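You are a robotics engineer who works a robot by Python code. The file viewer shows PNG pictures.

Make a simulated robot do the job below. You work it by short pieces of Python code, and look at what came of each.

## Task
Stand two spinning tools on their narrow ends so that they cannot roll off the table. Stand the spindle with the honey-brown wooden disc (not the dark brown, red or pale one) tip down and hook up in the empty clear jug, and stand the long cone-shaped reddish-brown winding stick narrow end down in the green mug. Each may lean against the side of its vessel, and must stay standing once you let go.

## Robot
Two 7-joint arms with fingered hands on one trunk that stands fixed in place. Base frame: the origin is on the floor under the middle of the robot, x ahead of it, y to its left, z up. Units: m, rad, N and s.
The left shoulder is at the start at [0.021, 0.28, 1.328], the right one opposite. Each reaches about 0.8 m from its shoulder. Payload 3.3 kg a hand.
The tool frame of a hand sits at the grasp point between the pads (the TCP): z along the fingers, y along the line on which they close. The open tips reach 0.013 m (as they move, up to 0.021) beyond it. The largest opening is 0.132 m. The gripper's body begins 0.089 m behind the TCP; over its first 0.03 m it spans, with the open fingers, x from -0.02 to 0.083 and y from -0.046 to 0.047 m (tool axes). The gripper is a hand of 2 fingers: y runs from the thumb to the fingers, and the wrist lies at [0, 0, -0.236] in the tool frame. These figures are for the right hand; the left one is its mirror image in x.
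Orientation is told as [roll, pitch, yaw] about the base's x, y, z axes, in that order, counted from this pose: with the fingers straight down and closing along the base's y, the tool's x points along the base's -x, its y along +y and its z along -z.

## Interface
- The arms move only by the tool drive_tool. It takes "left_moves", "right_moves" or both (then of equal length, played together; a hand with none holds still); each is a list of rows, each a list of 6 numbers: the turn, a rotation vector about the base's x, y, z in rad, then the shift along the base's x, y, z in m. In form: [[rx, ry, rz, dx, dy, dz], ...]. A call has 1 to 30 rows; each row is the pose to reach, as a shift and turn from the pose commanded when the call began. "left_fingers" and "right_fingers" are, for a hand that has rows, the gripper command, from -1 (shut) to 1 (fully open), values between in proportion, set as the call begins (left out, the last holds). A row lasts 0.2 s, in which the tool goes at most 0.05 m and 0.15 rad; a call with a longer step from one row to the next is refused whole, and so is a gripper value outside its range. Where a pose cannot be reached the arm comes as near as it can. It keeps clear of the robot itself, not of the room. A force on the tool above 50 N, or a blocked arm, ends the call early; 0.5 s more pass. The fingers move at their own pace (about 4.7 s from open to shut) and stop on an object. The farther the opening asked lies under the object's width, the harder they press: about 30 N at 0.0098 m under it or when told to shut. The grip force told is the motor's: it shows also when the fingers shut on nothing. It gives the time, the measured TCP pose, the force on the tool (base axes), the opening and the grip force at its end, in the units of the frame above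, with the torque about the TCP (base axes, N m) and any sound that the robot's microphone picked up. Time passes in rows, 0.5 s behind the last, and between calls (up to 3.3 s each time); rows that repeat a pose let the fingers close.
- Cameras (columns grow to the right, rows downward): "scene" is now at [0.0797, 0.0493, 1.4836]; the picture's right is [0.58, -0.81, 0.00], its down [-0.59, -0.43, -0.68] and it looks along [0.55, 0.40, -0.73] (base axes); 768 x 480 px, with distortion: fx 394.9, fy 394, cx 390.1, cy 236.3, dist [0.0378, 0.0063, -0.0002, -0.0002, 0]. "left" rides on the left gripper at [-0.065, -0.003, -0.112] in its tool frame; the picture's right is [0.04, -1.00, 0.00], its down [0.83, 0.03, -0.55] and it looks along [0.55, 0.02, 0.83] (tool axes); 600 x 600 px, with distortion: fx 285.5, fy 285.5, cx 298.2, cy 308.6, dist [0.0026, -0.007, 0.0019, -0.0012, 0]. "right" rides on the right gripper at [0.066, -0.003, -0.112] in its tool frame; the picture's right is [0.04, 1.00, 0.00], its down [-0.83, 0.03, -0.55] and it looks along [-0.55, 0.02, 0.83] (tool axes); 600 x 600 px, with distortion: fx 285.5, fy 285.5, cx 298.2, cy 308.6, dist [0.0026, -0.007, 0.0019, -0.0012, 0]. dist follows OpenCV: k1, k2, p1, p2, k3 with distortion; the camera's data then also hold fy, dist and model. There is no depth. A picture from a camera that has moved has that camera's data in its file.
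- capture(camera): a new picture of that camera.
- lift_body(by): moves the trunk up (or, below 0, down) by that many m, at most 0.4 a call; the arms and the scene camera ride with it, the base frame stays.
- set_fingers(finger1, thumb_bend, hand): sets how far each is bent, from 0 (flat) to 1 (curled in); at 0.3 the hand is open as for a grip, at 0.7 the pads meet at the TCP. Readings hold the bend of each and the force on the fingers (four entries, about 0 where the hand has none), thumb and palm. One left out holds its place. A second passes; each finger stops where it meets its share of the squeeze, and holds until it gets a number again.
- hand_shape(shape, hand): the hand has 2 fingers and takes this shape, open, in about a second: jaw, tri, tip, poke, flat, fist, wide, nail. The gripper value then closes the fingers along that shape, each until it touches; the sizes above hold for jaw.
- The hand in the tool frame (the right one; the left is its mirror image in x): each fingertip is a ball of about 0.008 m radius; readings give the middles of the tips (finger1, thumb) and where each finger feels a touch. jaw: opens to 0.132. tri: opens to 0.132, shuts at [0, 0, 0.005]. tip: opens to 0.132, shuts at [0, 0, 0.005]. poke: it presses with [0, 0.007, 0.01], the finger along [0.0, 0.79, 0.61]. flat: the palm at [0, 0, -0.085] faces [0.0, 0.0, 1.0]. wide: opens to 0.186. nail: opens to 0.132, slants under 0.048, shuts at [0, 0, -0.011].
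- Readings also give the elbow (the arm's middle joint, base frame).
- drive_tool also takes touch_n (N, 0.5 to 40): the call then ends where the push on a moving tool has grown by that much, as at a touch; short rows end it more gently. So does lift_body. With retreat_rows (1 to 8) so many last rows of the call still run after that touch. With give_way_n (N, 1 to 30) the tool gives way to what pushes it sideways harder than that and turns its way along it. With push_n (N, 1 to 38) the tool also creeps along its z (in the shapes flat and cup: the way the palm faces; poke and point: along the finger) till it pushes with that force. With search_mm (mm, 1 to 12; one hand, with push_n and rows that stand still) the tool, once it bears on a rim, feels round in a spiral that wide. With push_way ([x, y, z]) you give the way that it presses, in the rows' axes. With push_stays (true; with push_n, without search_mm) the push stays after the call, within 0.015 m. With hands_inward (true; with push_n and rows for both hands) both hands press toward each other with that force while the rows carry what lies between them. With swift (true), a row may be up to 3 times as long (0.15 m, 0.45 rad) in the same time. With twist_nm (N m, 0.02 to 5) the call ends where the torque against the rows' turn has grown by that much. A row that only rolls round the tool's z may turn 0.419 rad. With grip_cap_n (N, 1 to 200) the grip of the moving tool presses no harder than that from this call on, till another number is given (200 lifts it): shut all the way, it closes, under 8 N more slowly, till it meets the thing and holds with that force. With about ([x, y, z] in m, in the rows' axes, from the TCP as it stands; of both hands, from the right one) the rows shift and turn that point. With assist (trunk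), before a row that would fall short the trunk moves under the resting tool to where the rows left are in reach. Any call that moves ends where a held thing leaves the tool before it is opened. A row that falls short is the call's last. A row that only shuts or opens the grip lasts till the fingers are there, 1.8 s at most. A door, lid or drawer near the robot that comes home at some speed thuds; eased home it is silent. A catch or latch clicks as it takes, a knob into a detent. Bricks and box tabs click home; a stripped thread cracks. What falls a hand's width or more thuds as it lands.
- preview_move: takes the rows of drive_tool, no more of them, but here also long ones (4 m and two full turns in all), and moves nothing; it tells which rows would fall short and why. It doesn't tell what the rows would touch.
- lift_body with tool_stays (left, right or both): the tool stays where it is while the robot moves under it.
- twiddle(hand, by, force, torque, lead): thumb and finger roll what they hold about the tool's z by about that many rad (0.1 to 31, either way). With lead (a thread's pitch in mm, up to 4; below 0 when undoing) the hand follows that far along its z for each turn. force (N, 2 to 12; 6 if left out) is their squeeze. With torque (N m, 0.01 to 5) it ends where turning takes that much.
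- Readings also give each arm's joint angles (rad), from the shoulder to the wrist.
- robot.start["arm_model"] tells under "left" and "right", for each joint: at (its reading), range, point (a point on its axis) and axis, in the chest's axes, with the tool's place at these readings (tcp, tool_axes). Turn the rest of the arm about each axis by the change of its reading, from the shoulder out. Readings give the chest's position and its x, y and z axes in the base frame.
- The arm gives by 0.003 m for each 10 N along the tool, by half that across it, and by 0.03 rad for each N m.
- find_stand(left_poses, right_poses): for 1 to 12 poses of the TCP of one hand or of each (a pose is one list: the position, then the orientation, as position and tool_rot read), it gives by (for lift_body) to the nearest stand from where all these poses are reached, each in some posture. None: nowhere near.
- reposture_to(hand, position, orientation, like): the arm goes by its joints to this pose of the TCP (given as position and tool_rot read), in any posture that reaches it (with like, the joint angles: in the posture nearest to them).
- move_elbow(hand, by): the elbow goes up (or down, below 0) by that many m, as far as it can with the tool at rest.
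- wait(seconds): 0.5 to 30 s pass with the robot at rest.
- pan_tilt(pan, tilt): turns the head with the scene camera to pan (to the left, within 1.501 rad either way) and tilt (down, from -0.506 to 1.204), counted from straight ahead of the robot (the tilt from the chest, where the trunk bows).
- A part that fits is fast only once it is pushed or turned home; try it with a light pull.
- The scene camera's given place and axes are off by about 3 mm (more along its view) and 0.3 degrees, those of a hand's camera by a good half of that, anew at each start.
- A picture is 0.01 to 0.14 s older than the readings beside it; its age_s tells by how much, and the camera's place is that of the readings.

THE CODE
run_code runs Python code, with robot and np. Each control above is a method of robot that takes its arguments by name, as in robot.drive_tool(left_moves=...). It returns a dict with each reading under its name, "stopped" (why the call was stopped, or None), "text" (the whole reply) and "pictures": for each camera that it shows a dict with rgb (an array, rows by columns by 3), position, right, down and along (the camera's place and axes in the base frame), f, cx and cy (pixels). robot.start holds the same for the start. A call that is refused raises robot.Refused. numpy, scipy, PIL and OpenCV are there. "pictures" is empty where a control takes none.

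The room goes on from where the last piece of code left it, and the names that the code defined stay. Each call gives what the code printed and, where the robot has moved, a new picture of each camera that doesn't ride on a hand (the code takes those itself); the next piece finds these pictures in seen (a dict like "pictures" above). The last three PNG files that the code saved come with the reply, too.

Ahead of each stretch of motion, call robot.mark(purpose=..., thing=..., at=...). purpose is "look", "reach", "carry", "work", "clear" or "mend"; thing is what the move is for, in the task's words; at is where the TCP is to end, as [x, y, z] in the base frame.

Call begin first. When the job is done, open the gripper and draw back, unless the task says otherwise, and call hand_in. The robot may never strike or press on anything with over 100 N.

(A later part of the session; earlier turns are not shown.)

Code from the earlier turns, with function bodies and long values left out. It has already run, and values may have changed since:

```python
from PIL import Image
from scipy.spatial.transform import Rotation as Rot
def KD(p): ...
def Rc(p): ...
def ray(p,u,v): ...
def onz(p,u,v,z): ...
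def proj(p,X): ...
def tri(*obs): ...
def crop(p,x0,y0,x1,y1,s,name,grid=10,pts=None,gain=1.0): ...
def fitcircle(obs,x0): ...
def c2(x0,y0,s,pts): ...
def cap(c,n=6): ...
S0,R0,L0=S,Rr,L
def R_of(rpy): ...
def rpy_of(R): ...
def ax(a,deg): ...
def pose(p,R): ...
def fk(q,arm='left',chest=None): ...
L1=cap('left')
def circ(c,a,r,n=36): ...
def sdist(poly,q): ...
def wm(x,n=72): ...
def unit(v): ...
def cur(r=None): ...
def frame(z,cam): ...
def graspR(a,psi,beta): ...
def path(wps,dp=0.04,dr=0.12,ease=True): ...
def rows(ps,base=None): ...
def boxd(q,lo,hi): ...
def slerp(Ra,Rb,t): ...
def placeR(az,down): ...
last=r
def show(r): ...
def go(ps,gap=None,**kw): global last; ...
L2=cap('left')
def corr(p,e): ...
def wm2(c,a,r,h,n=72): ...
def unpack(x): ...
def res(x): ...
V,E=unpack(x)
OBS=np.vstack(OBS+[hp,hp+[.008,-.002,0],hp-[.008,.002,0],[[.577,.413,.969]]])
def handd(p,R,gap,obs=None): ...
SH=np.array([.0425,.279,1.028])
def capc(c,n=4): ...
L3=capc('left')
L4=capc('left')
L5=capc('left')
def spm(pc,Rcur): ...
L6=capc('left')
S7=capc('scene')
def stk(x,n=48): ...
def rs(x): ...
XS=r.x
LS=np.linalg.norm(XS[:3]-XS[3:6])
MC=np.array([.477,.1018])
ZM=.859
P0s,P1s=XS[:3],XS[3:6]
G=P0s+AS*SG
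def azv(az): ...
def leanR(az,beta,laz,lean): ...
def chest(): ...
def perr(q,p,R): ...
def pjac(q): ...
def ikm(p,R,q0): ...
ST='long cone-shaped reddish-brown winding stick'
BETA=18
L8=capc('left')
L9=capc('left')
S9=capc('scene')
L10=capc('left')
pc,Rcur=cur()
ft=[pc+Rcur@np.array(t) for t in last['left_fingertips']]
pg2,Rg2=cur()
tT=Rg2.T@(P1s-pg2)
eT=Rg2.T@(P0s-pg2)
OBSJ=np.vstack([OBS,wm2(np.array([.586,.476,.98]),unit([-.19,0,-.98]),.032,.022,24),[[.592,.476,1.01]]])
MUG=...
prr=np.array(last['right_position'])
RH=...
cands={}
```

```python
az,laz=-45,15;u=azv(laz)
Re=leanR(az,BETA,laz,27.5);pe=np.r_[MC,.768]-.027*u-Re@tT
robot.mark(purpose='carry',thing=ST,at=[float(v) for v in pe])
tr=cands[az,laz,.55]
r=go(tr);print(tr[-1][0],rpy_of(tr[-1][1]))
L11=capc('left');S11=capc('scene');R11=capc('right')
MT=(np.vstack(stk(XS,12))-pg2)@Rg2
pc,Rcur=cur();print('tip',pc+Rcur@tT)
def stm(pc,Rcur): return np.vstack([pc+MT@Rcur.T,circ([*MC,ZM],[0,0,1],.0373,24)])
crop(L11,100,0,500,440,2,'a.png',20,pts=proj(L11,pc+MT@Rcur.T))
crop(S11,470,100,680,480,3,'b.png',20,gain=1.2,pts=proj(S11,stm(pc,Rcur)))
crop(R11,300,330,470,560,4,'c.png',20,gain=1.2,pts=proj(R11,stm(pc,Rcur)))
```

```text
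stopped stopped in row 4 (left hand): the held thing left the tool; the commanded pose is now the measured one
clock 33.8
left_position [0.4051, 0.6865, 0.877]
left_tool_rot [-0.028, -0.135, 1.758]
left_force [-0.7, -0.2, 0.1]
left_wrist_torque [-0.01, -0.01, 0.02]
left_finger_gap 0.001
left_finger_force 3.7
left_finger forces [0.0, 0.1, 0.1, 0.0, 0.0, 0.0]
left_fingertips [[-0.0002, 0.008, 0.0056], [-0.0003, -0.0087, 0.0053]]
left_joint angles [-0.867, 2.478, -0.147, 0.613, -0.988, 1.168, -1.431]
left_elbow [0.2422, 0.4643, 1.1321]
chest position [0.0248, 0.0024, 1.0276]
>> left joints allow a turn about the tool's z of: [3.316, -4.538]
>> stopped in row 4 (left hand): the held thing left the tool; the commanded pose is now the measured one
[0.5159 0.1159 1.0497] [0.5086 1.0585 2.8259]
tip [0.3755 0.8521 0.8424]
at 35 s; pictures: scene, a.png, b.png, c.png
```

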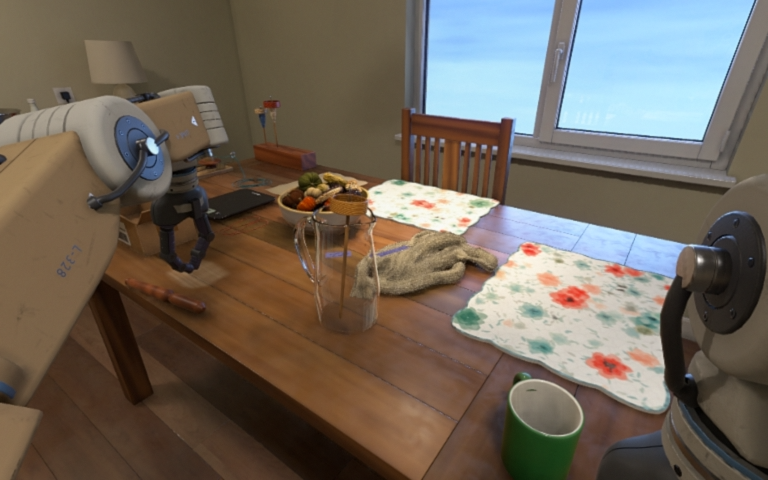

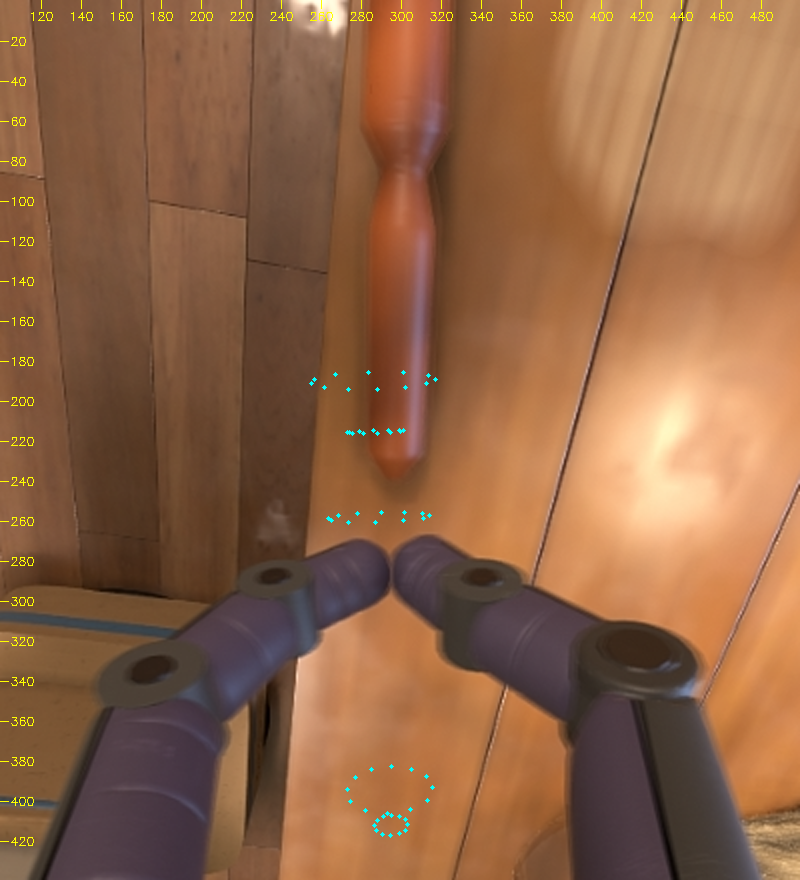

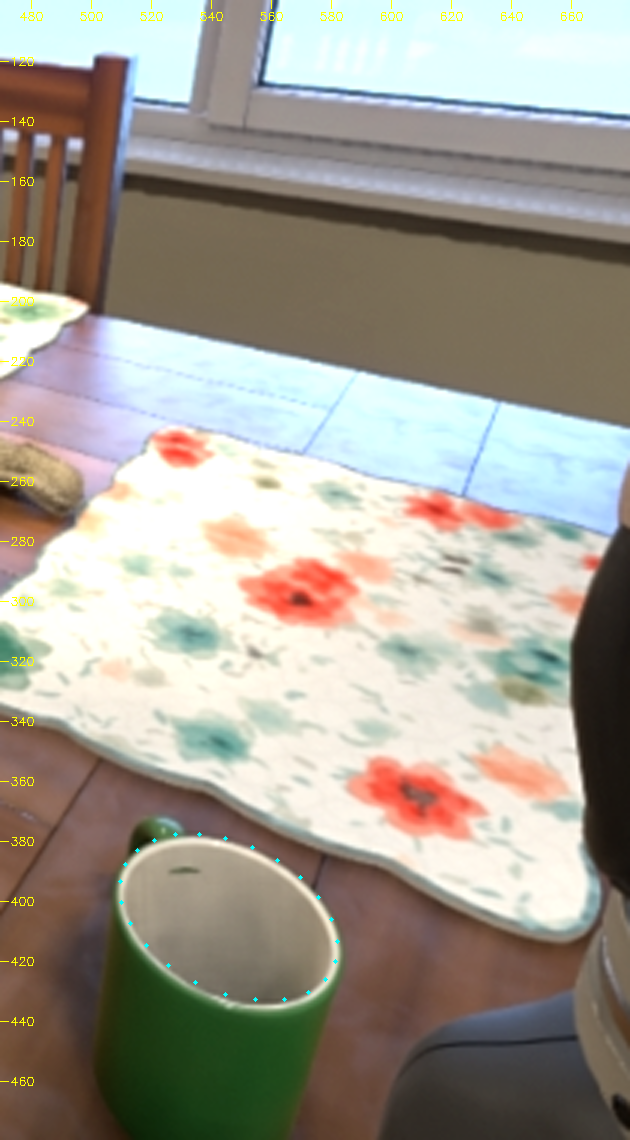

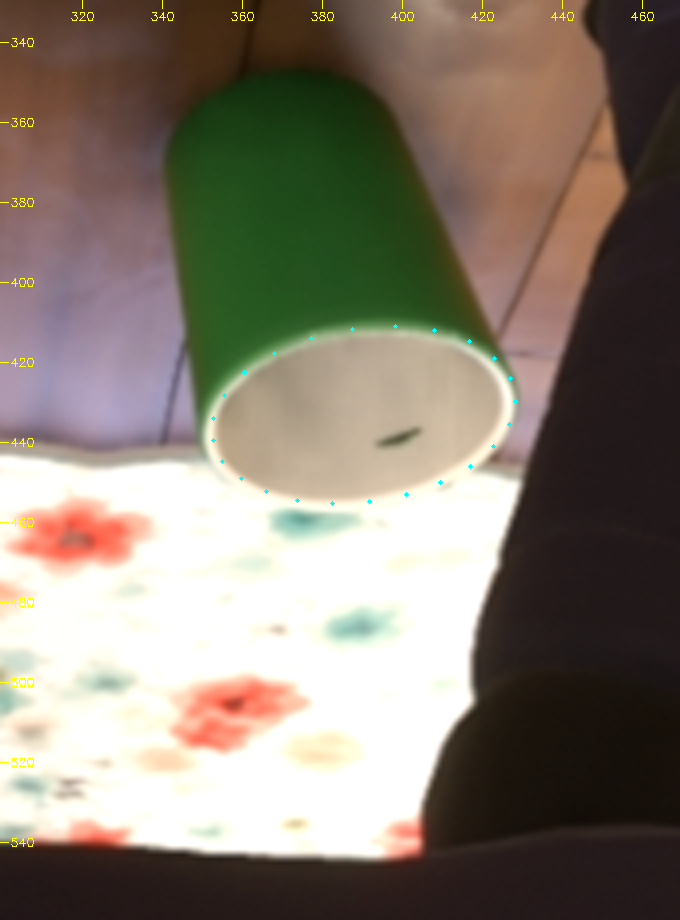

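```python
print(last['text'])
La=capc('left',1);Sa=capc('scene',4);Lb=capc('left',4)
rr_=robot.capture(camera='left');print(rr_['text'])
crop(La,100,0,500,440,2,'a.png',20)
crop(Lb,100,0,500,440,2,'b.png',20)
crop(Sa,100,235,230,335,9,'c.png',10,gain=1.3)
```

```text
clock: 33.8
left_position: [0.4051, 0.6865, 0.877]
left_tool_rot: [-0.028, -0.135, 1.758]
left_force: [-0.7, -0.2, 0.1]
left_wrist_torque: [-0.01, -0.01, 0.02]
left_finger_gap: 0.001
left_finger_force: 3.7
left_shape: jaw
left_bend: [0.7, 0.7]
left_finger forces: [0.0, 0.1, 0.1, 0.0, 0.0, 0.0]
left_fingertips: [[-0.0002, 0.008, 0.0056], [-0.0003, -0.0087, 0.0053]]
left_joint angles: [-0.867, 2.478, -0.147, 0.613, -0.988, 1.168, -1.431]
left_elbow: [0.2422, 0.4643, 1.1321]
right_position: [0.2834, 0.0033, 0.9173]
right_tool_rot: [-0.003, 0.001, 0.0]
right_force: [0.0, -0.8, 0.4]
right_wrist_torque: [-0.01, 0.01, 0.01]
right_finger_gap: 0.1318
right_finger_force: 0.1
right_shape: jaw
right_bend: [0.3, 0.3]
right_finger forces: [0.0, 0.0, 0.0, 0.0, 0.1, 0.0]
right_fingertips: [[0.0001, 0.074, 0.0049], [0.0001, -0.074, 0.0053]]
right_joint angles: [2.36, -0.138, -1.494, 1.658, -1.464, 0.672, 1.861]
right_elbow: [0.2578, -0.2111, 1.2056]
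left joints allow a turn about the tool's z of: [3.316, -4.538]
trunk travel left (down, up): [-0.31, 0.451]
chest position: [0.0248, 0.0024, 1.0276]
chest axes: [[0.9945, -0.0003, -0.1045], [0.0, 1.0, -0.0027], [0.1045, 0.0027, 0.9945]]
head pan, tilt: [0.623, 0.442]
stopped in row 4 (left hand): the held thing left the tool; the commanded pose is now the measured one
taken
at 35 s; pictures: a.png, b.png, c.png
```

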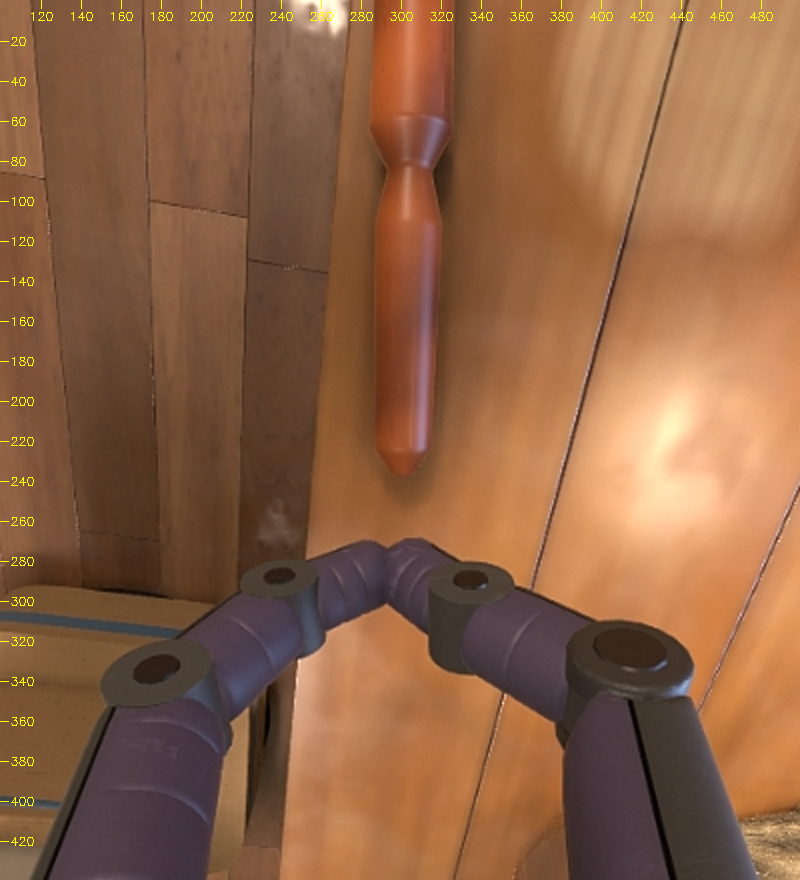

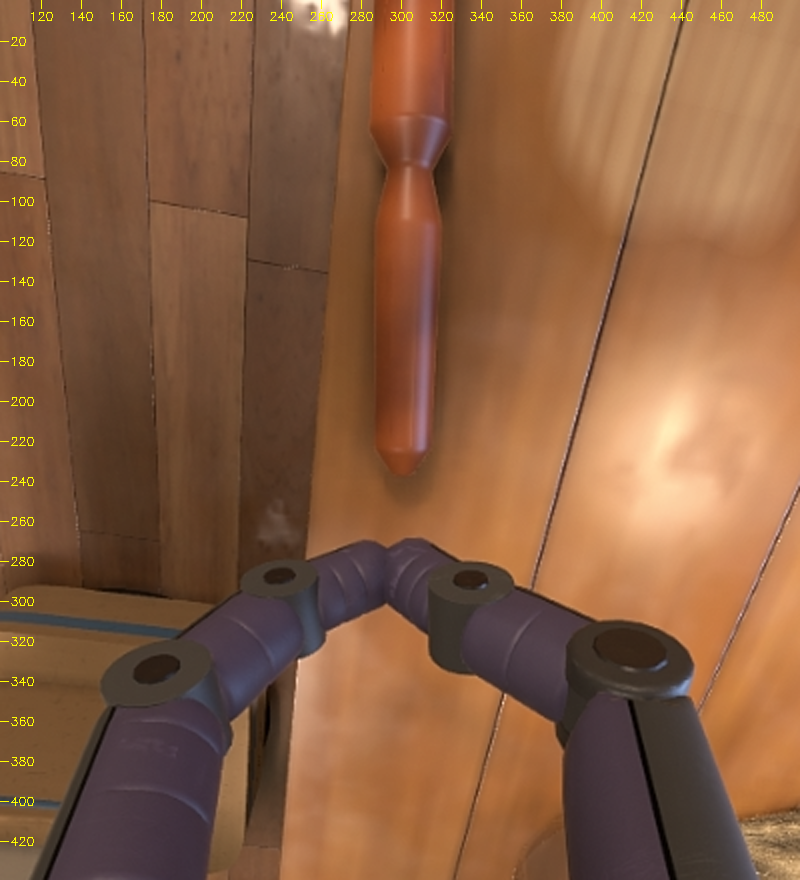

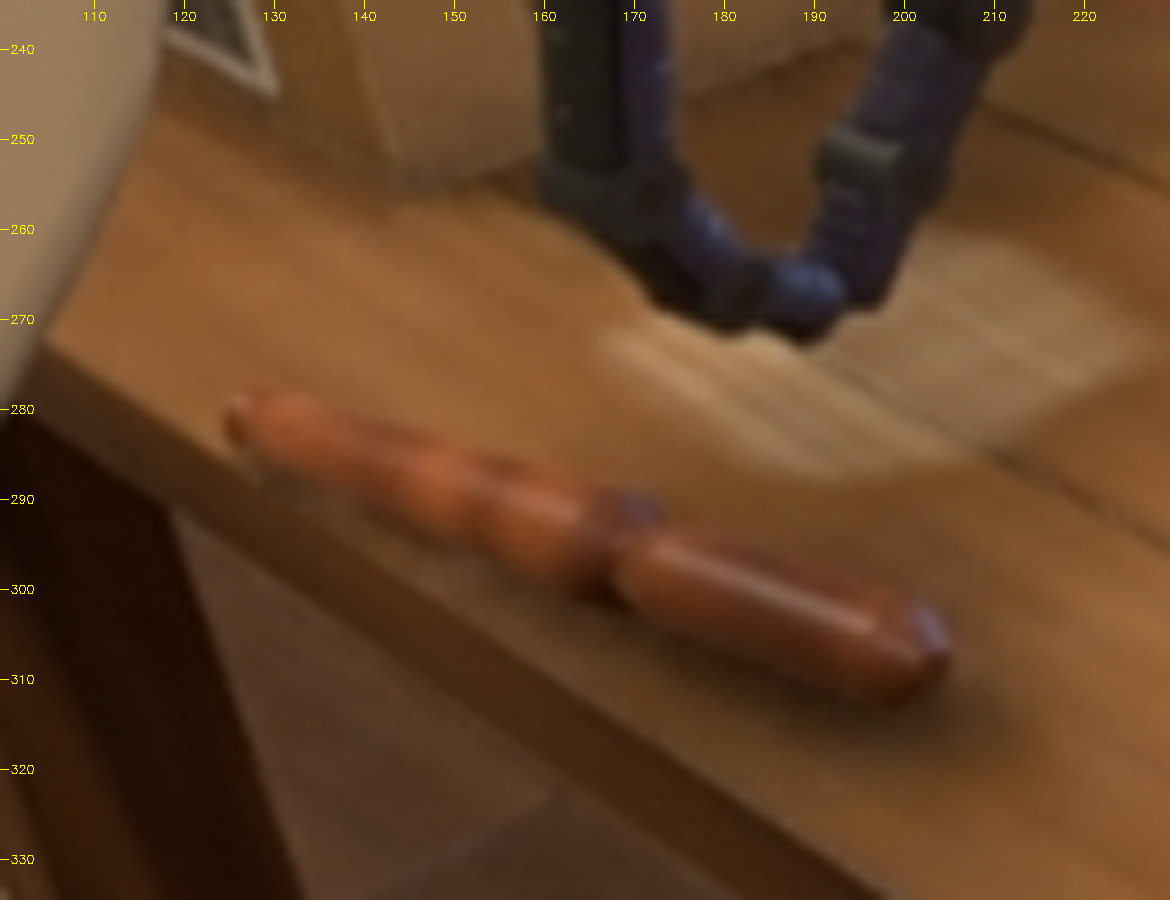

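```python
logs=[(L0,[0.2558, 0.3977, 1.2612],[-0.002,0,0],0),(L1,[0.2568,0.3987,0.961],[-0.002,0,0],0),(L2,[0.5244,0.6419,0.8763],[-0.341,-0.108,1.665],0),(L3,[0.5493,0.6354,0.7967],[-0.347,-0.101,1.667],1),(L4,[0.5471,0.6358,0.7954],[-0.345,-0.1,1.665],1),(L5,[0.5777,0.4729,1.2139],[-0.007,1.259,3.14],1),(L6,[0.579,0.4755,0.9834],[0.006,1.132,-3.135],1),(L8,[0.4053,0.6971,0.8456],[0.001,-0.279,1.675],1),(L9,[0.4024,0.7171,0.7781],[0,-0.29,1.681],1),(L10,[0.4023,0.7171,0.778],[0,-0.29,1.681],1),(Lb,[0.4051,0.6865,0.877],[-0.028,-0.135,1.758],1)]
E1={k:v.copy() for k,v in E.items()}
def uncorr(p,e):
    q=dict(p);R=Rc(p)@Rot.from_rotvec(e[3:]).as_matrix().T;q['position']=np.array(p['position'])-R@e[:3];q['right'],q['down'],q['along']=R.T;return q
mp=[];mr=[]
for p,t,e,c in logs:
    if c:p=uncorr(p,E1['L'])
    R=R_of(e);mp.append(R.T@(p['position']-np.array(t)));mr.append(R.T@Rc(p));print(mp[-1],Rot.from_matrix(mr[-1]).as_rotvec(),p['position'])
print(np.mean(mp[:9],0))
def two(p,c1,c2_,name):
    ims=[]
    for cx,cy in (c1,c2_):
        crop(p,cx-30,cy-30,cx+30,cy+30,10,'t.png',10,gain=1.6);ims.append(np.array(Image.open('t.png')))
    import os;os.remove('t.png');Image.fromarray(np.hstack(ims)).save(name)
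two(L0,(140,293),(454,281),'a.png');two(L9,(230,288),(359,284),'b.png')
crop(S9,155,285,220,330,18,'c.png',5,gain=2.0)
```

```text
[-0.0656 -0.0024 -0.1104] [-0.4678  0.4459 -1.4806] [0.3214 0.3955 1.3716]
[-0.065  -0.004  -0.1129] [-0.4674  0.4494 -1.4828] [0.3218 0.3949 1.0739]
[-0.0657 -0.0017 -0.1128] [-0.4634  0.4464 -1.4832] [0.4834 0.6921 0.9896]
[-0.0669 -0.0013 -0.1116] [-0.4677  0.4463 -1.4821] [0.5074 0.6875 0.9083]
[-0.066  -0.0034 -0.1114] [-0.4658  0.4457 -1.4827] [0.5076 0.6874 0.9074]
[-0.0663 -0.0051 -0.1117] [-0.4673  0.4468 -1.4833] [0.451  0.4774 1.1851]
[-0.0662 -0.0025 -0.1108] [-0.4652  0.4461 -1.4832] [0.4506 0.4778 0.9705]
[-0.066  -0.0017 -0.1105] [-0.4658  0.4476 -1.4846] [0.4037 0.7301 0.97  ]
[-0.0672 -0.0038 -0.1108] [-0.4657  0.4458 -1.4793] [0.4026 0.75   0.9035]
[-0.0672 -0.0037 -0.1108] [-0.4653  0.4461 -1.4791] [0.4024 0.75   0.9034]
[-0.0649 -0.0037 -0.1104] [-0.4675  0.4476 -1.4861] [0.3965 0.7352 0.9952]
[-0.0661 -0.0029 -0.1114]
at 35 s; pictures: a.png, b.png, c.png
```

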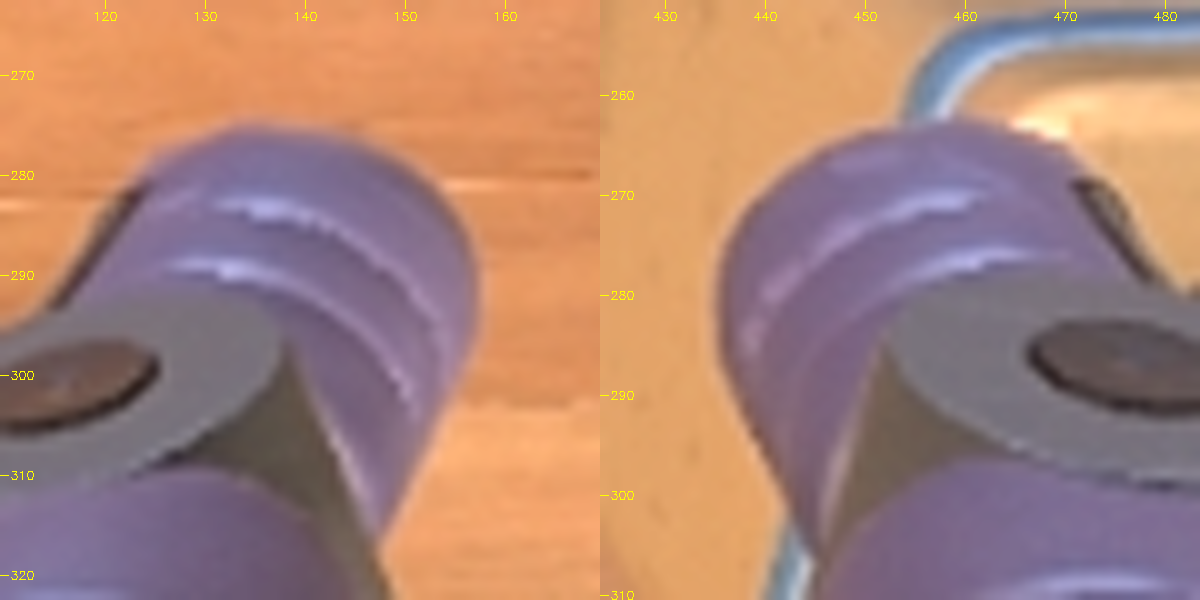

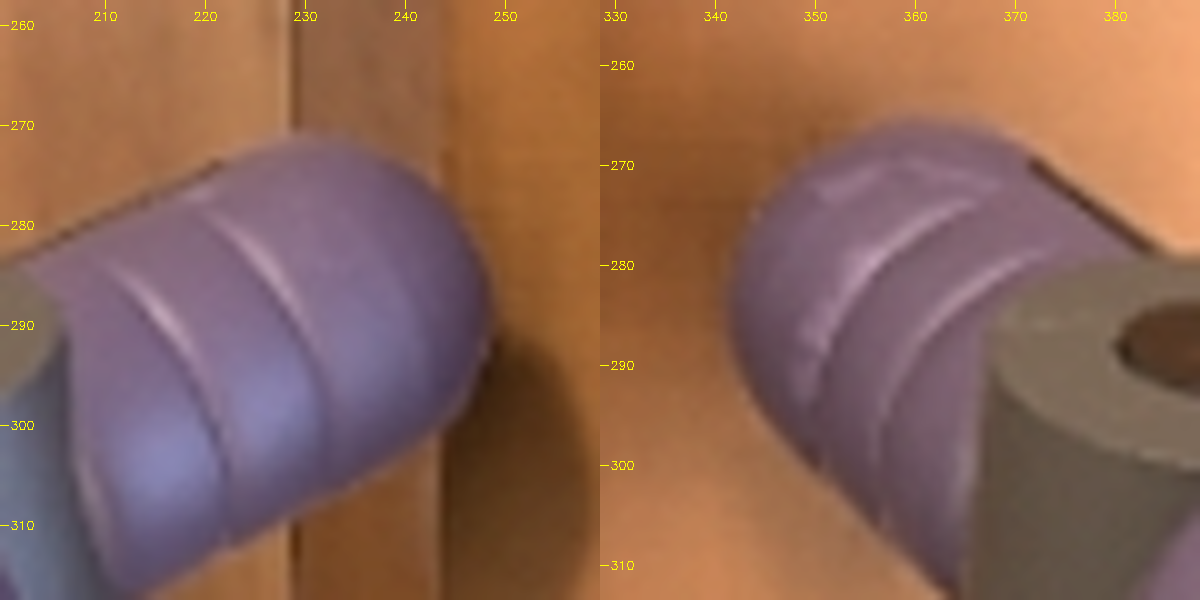

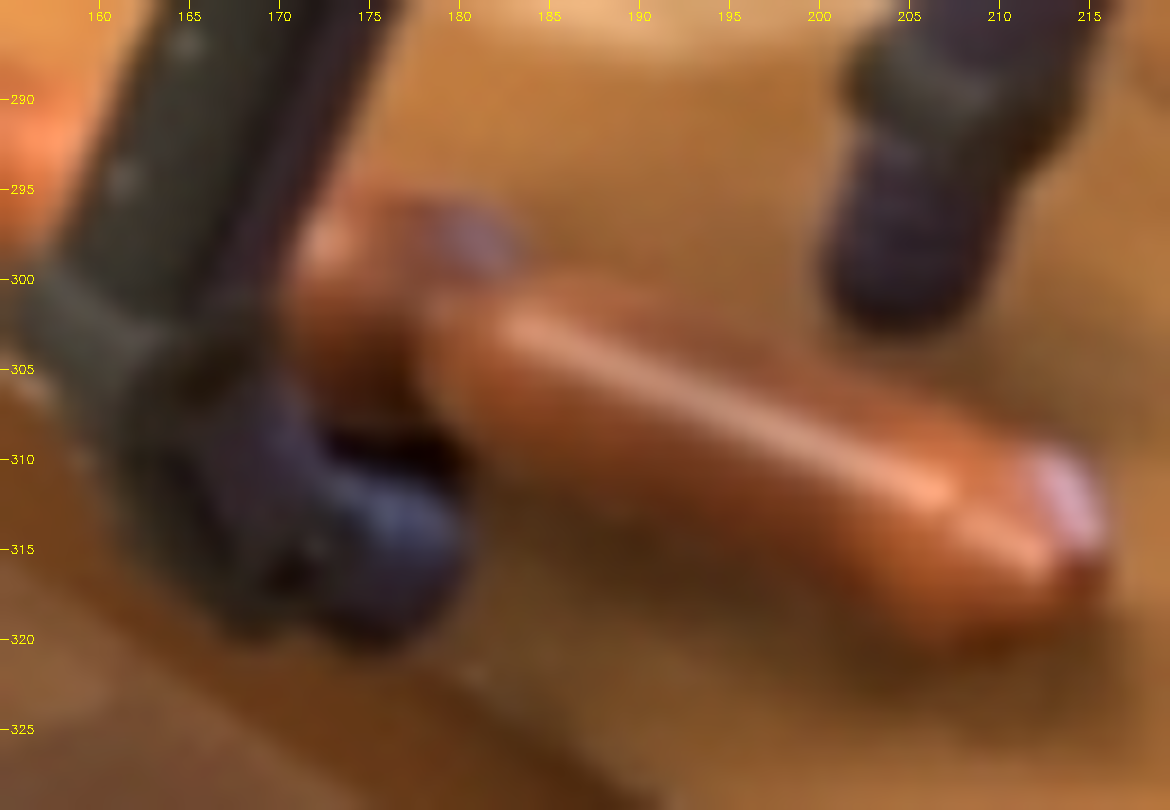

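```python
ZN=.775
print('old neck',onz(L8,292,188.5,ZN),onz(L9,290.3,226,ZN),tri((L8,292,188.5),(L9,290.3,226),(S7,179.5,302.5)))
print('old end',onz(L8,298.3,329.5,ZN+.003),onz(L9,296,415,ZN+.003))
NK=onz(Lb,304.6,83.5,ZN);EN=onz(Lb,300.7,235.5,ZN+.003);FW=onz(Lb,306,2,ZN-.002)
print('neck',NK,'end',EN,'fw',FW,np.linalg.norm(NK-EN))
A2=unit(FW-EN);print(A2);TP2=NK+A2*(LS-.0945);print('tip',TP2,proj(Sa,[TP2,NK,EN]))
MNT=np.array([-.0657,-.003,-.1116])
q0=np.array([-.9,2.3,1.0,1.9,-.3,.2,.6])
for beta in [26,29,32,35]:
  Rg3=graspR(A2,0,beta);pg3=NK-.0045*Rg3[:,2];tT=Rg3.T@(TP2-pg3)
  print('beta',beta,np.linalg.norm(pg3-.236*Rg3[:,2]-SH),ikm(pg3,Rg3,np.array([-1,2.2,.35,.7,-.6,.7,-1.2])))
  print(robot.preview_move(left_moves=rows(path([cur(),(pg3-.05*Rg3[:,2],Rg3),(pg3,Rg3)],dp=.025)))['text'].split('\n')[0])
  for az,laz in [(-45,15),(-45,30),(-45,45),(-35,35),(-35,55)]:
    u=azv(laz)
    Ra=leanR(az,beta,laz,15);pa=np.r_[MC,ZM+.025]-.004*u-Ra@tT
    Re=leanR(az,beta,laz,28);pe=np.r_[MC,.767]-.027*u-Re@tT
    qa,ma=ikm(pa,Ra,q0);qe,me=ikm(pe,Re,q0)
    print('  ',az,laz,round(ma,2),round(me,2),pe,handd(pe,Re,.1,MUG))
```

```text
old neck [0.3988 0.747  0.775 ] [0.3999 0.7473 0.775 ] (array([0.3987, 0.7474, 0.7761]), [0.0005, 0.0013, 0.0016])
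old end [0.4091 0.6527 0.778 ] [0.4086 0.6535 0.778 ]
neck [0.4005 0.7849 0.775 ] end [0.4119 0.6922 0.778 ] fw [0.3954 0.8234 0.773 ] 0.09348342844543385
[-0.1244  0.9915 -0.0378]
tip [0.3828 0.9258 0.7696] [[126.7902 280.3062]
 [170.8108 296.0001]
 [203.4026 308.0419]]
beta 26 0.5529176884793604 (array([-1.1286,  2.436 , -0.506 ,  0.6663, -0.0943,  0.9101, -0.7292]), np.float64(0.02333138763302326))
every row is in reach
   -45 15 0.24 0.19 [0.5136 0.1152 0.8951] [0.011 0.073 0.125]
   -45 30 0.31 0.24 [0.5094 0.125  0.8947] [0.011 0.074 0.126]
   -45 45 0.37 0.27 [0.5029 0.1334 0.8942] [0.011 0.077 0.127]
   -35 35 0.27 0.25 [0.5071 0.1275 0.8948] [0.011 0.074 0.125]
   -35 55 0.33 0.3 [0.497  0.1374 0.8942] [0.011 0.077 0.127]
beta 29 0.5459251150389235 (array([-1.1013,  2.4714, -0.4866,  0.7538, -0.2003,  0.8205, -0.7836]), np.float64(0.050617519089770344))
every row is in reach
   -45 15 0.2 0.17 [0.5138 0.1152 0.8953] [0.011 0.076 0.128]
   -45 30 0.28 0.23 [0.5096 0.125  0.8948] [0.011 0.078 0.129]
   -45 45 0.34 0.27 [0.503  0.1334 0.8944] [0.011 0.08  0.13 ]
   -35 35 0.24 0.24 [0.5073 0.1275 0.895 ] [0.011 0.077 0.128]
   -35 55 0.33 0.3 [0.4971 0.1374 0.8944] [0.011 0.08  0.13 ]
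beta 32 0.5393703202911518 (array([-1.0855,  2.4959, -0.45  ,  0.8178, -0.3053,  0.7368, -0.8335]), np.float64(0.06640283978911943))
every row is in reach
   -45 15 0.16 0.15 [0.5139 0.1151 0.8954] [0.011 0.08  0.132]
   -45 30 0.24 0.22 [0.5098 0.125  0.895 ] [0.011 0.081 0.132]
   -45 45 0.32 0.27 [0.5032 0.1334 0.8945] [0.011 0.083 0.133]
   -35 35 0.2 0.23 [0.5074 0.1275 0.8952] [0.011 0.08  0.132]
   -35 55 0.3 0.3 [0.4973 0.1374 0.8945] [0.011 0.083 0.133]
beta 35 0.5332877295140827 (array([-1.0793,  2.493 , -0.3369,  0.8445, -0.4864,  0.6429, -0.9474]), np.float64(0.07261677338942833))
every row is in reach
   -45 15 0.12 0.12 [0.5141 0.1151 0.8956] [0.012 0.083 0.135]
   -45 30 0.2 0.2 [0.5099 0.1249 0.8952] [0.011 0.084 0.135]
   -45 45 0.28 0.26 [0.5033 0.1333 0.8947] [0.011 0.086 0.136]
   -35 35 0.17 0.21 [0.5076 0.1275 0.8953] [0.011 0.084 0.135]
   -35 55 0.27 0.3 [0.4974 0.1374 0.8947] [0.011 0.086 0.136]
at 35 s; pictures: scene
```

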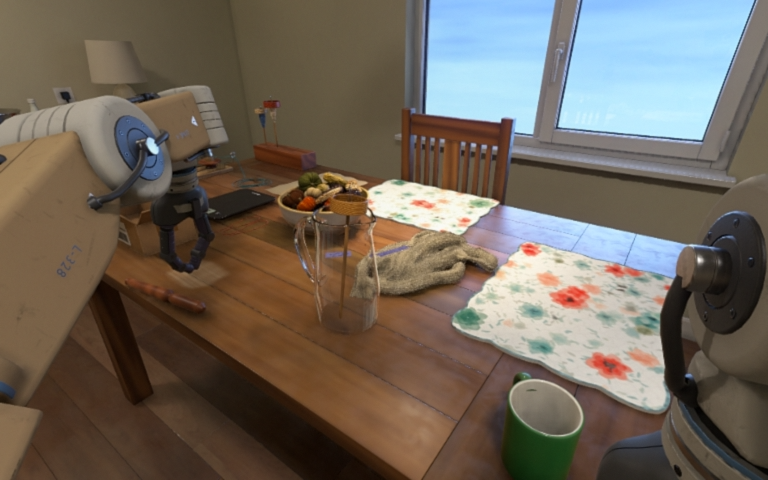

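```python
BETA=32
Rg3=graspR(A2,0,BETA);pg3=NK-.0008*A2-.0047*Rg3[:,2]
ap3=path([cur(),(pg3-.04*Rg3[:,2],Rg3),(pg3,Rg3)],dp=.015,dr=.06)
print(len(ap3),[round(p[2],3) for p,R in ap3])
tT=Rg3.T@(TP2-pg3)
az,laz=-45,32;u=azv(laz)
Ra=leanR(az,BETA,laz,16);pa=np.r_[MC,ZM+.025]-.004*u-Ra@tT
Re=leanR(az,BETA,laz,27.5);pe=np.r_[MC,.766]-.027*u-Re@tT
tr=path([(pg3,Rg3),(pg3+[.003,-.025,.06],slerp(Rg3,Ra,.03)),(np.array([.40,.54,.975]),slerp(Rg3,Ra,.55)),(np.array([.44,.30,1.03]),slerp(Rg3,Ra,.85)),(pa,Ra)],dp=.042,dr=.11)
t=robot.preview_move(left_moves=rows(ap3+tr[1::2]+[tr[-1],(pe,Re)]))['text'];print(t)
t=robot.preview_move(left_moves=rows(ap3))['text'];print(t)
```

```text
12 [np.float64(0.874), np.float64(0.869), np.float64(0.862), np.float64(0.855), np.float64(0.848), np.float64(0.839), np.float64(0.828), np.float64(0.817), np.float64(0.805), np.float64(0.792), np.float64(0.783), np.float64(0.779)]
left hand would fall short: row 15, 16, 17 (row 15: joint 2 at its end (1 is at the shoulder); short by 0.018 m and 0.07 rad; another posture of the arm reaches the last pose; with assist the robot looks for a place from which the rows are in reach)
left fingertips at the last pose, as now bent (base frame): [[0.507, 0.119, 0.895], [0.513, 0.126, 0.892]]
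every row is in reach
left fingertips at the last pose, as now bent (base frame): [[0.396, 0.782, 0.776], [0.406, 0.783, 0.777]]
at 35 s; pictures: scene
```

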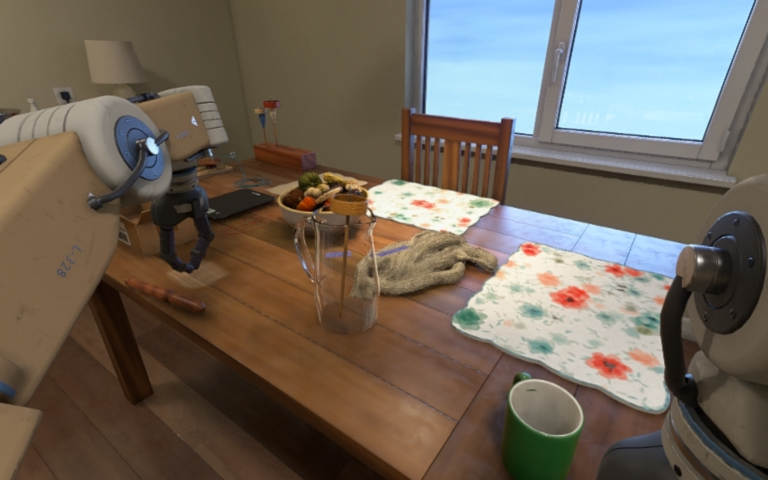

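```python
def carry(pg,Rg,Ra,pa,azm,dm,pm,f2=.65):
    Rm=placeR(azm,dm)
    return [(pg,Rg),(pg+[.002,-.018,.05],slerp(Rg,Rm,.08)),(np.array(pm),Rm),(np.array([.425,.31,1.025]),slerp(Rm,Ra,f2)),(pa,Ra)]
for azm,dm,pm in [(-45,50,[.39,.56,.955]),(-30,50,[.39,.56,.955]),(-15,55,[.39,.56,.955]),(-30,60,[.39,.56,.955]),(-15,65,[.39,.58,.94]),(0,60,[.39,.58,.94]),(-30,60,[.37,.58,.94])]:
    wps=carry(pg3,Rg3,Ra,pa,azm,dm,pm);tr=path(wps,dp=.042,dr=.11)
    q=np.array([-1,2.4,-.2,.8,-.6,.7,-1.2]);ms=[]
    for p,R in tr[2::3]:
        q,m=ikm(p,R,q);ms.append(m)
    print(azm,dm,len(tr),np.round(ms,2),np.min([handd(*x,.1,OBSJ) for x in tr]),robot.preview_move(left_moves=rows(ap3[3::4]+tr[:26]+[(pe,Re)]))['text'].split('\n')[0][:130])
```

```text
-45 50 26 [0.12 0.14 0.32 0.4  0.52 0.6  0.56 0.36] 0.052 every row is in reach
-30 50 28 [0.12 0.13 0.19 0.35 0.51 0.56 0.54 0.52 0.29] 0.059 every row is in reach
-15 55 29 [0.12 0.1  0.15 0.31 0.44 0.5  0.51 0.49 0.35] 0.066 every row is in reach
-30 60 26 [0.11 0.1  0.15 0.32 0.45 0.53 0.55 0.35] 0.06 every row is in reach
-15 65 28 [0.1  0.08 0.11 0.25 0.4  0.45 0.53 0.5  0.28] 0.064 every row is in reach
0 60 31 [0.12 0.08 0.11 0.23 0.36 0.44 0.48 0.47 0.5  0.28] 0.071 every row is in reach
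-30 60 27 [0.11 0.11 0.18 0.35 0.46 0.52 0.56 0.44 0.25] 0.064 every row is in reach
at 35 s; pictures: scene
```

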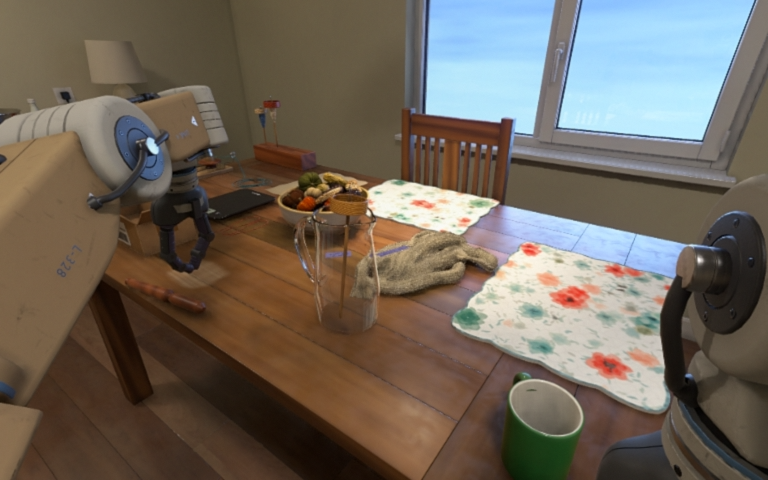

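```python
def curc(p):
    # pose of the tool as the mean of the reading and of what the hand camera's place gives
    q=uncorr(p,E['L']);pr_,R=cur();Rm_=Rot.from_matrix(mr).mean().as_matrix()
    R2=slerp(R,Rc(q)@Rm_.T,.5);return (pr_+q['position']-R2@MNT)/2,R2
base=curc(Lb);print(base[0],cur()[0])
robot.mark(purpose='mend',thing=ST,at=[float(v) for v in pg3])
ap3=path([base,(pg3-.04*Rg3[:,2],Rg3),(pg3,Rg3)],dp=.015,dr=.06)
last=robot.drive_tool(left_moves=rows(ap3,base),left_fingers=.042/.066-1);show(last);print(pg3)
Lc=capc('left');Sc=capc('scene',8)
pc,Rcur=curc(Lc);ft=[pc+Rcur@np.array(t) for t in last['left_fingertips']];print(pc,Rcur.T@(NK-pc),ft)
crop(Lc,190,180,400,400,5,'a.png',10,pts=proj(Lc,np.vstack([NK,*ft])))
crop(Sc,140,272,205,317,18,'c.png',5,gain=2.0,pts=proj(Sc,np.vstack([NK,*ft])))
```

```text
[0.4055 0.6862 0.8764] [0.4051 0.6865 0.877 ]
stopped None
clock 38.0
left_position [0.4004, 0.7814, 0.7804]
left_tool_rot [0.003, -0.521, 1.69]
left_force [0.2, 0.2, -0.2]
left_wrist_torque [0.02, -0.04, 0.01]
left_finger_gap 0.0428
left_finger_force 0.0
left_finger forces [0.0, 0.1, 0.0, 0.1, 0.0, 0.1]
left_fingertips [[-0.0007, 0.0289, 0.0056], [0.0004, -0.0305, 0.0039]]
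left_joint angles [-1.14, 2.423, -0.115, 0.674, -0.7, 0.681, -1.19]
left_elbow [0.2561, 0.4758, 1.0732]
chest position [0.0253, 0.0026, 1.0292]
>> left joints allow a turn about the tool's z of: [2.618, -4.189]
[0.4009 0.7818 0.7791]
[0.4009 0.782  0.7798] [-0.0002 -0.      0.0056] [array([0.3717, 0.7818, 0.7754]), array([0.4309, 0.7872, 0.7761])]
at 38 s; pictures: scene, a.png, c.png
```

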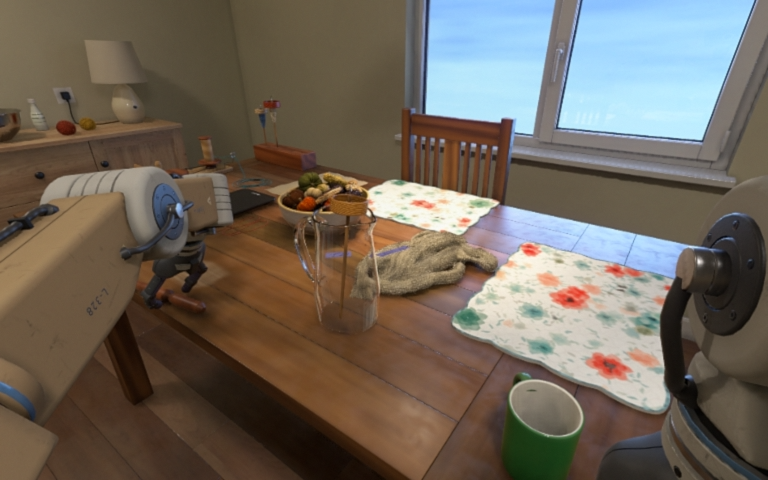

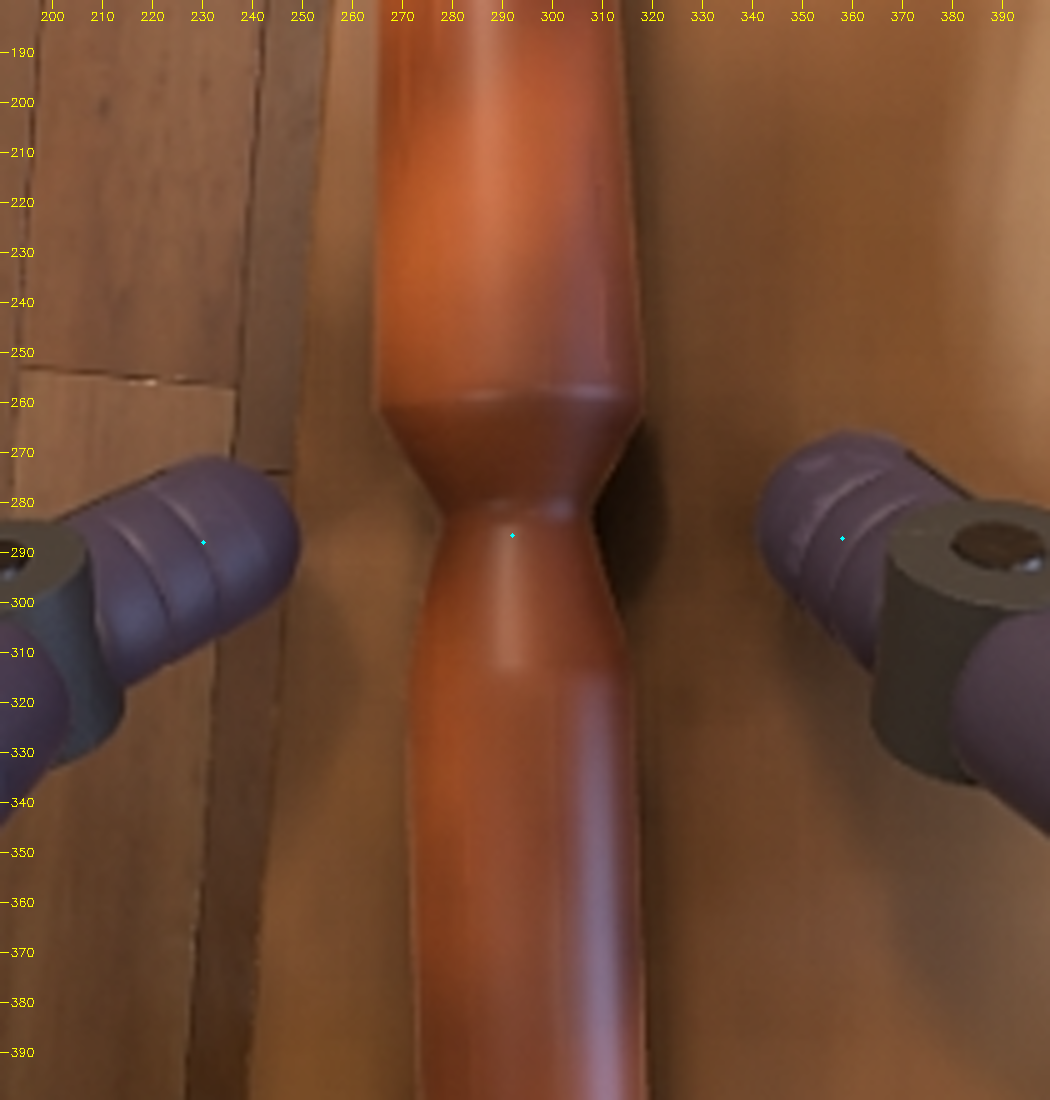

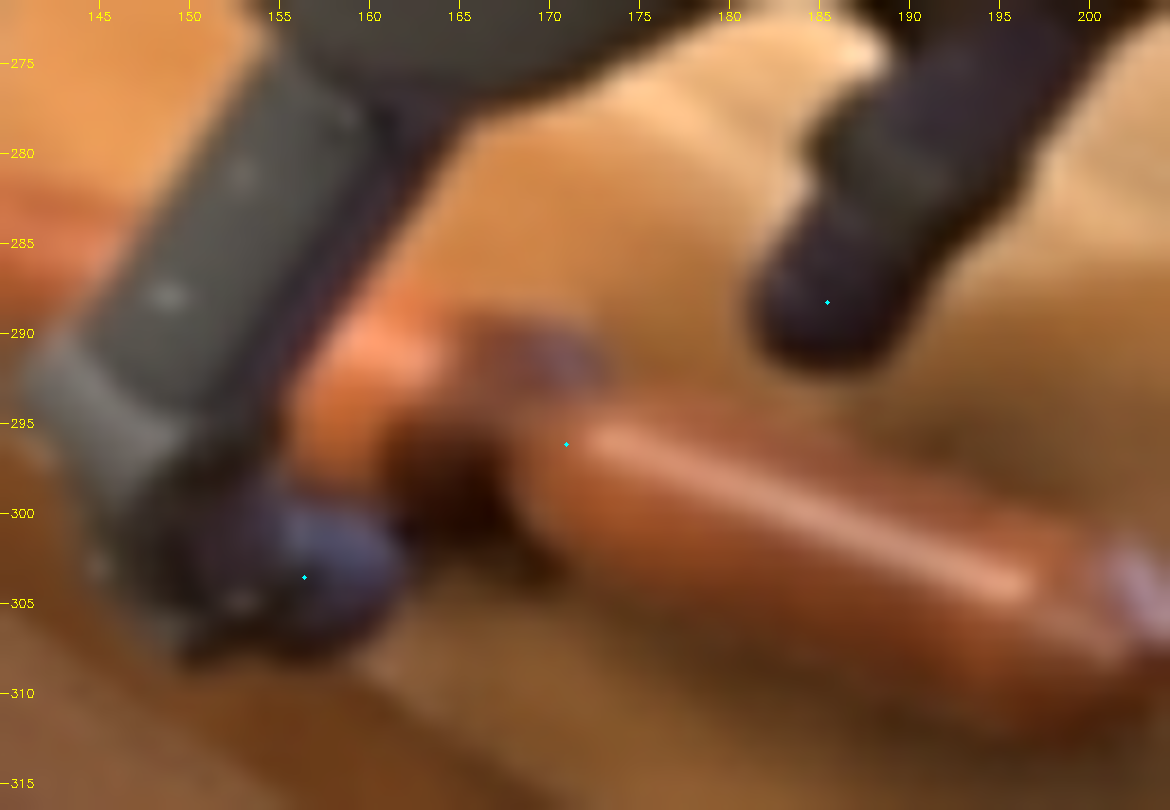

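```python
pc,Rcur=cur()
r=go([(pc+[0,0,-.0004],Rcur)]*8,gap=0,grip_cap_n=14)
Ld=capc('left');Sd=capc('scene',8)
crop(Ld,190,180,400,400,5,'a.png',10)
crop(Sd,140,272,205,317,18,'c.png',5,gain=2.0)
```

```text
stopped None
clock 41.2
left_position [0.4, 0.7815, 0.7802]
left_tool_rot [0.003, -0.521, 1.69]
left_force [0.1, 0.7, 0.5]
left_wrist_torque [-0.02, 0.0, 0.02]
left_finger_gap 0.0121
left_finger_force 14.1
left_finger forces [11.5, 0.0, 0.0, 0.0, 11.5, 0.0]
left_fingertips [[-0.0003, 0.0106, 0.0056], [-0.0009, -0.0152, 0.0043]]
left_joint angles [-1.136, 2.423, -0.113, 0.677, -0.702, 0.675, -1.19]
left_elbow [0.2542, 0.4751, 1.0717]
chest position [0.0254, 0.0027, 1.0292]
>> left_mean force: [0.28, 0.04, -0.03]
>> left_touch: [[0.002, 0.0064, 0.0048], [0.0006, -0.01, 0.0051]]
>> left joints allow a turn about the tool's z of: [2.618, -4.189]
at 41 s; pictures: scene, a.png, c.png
```

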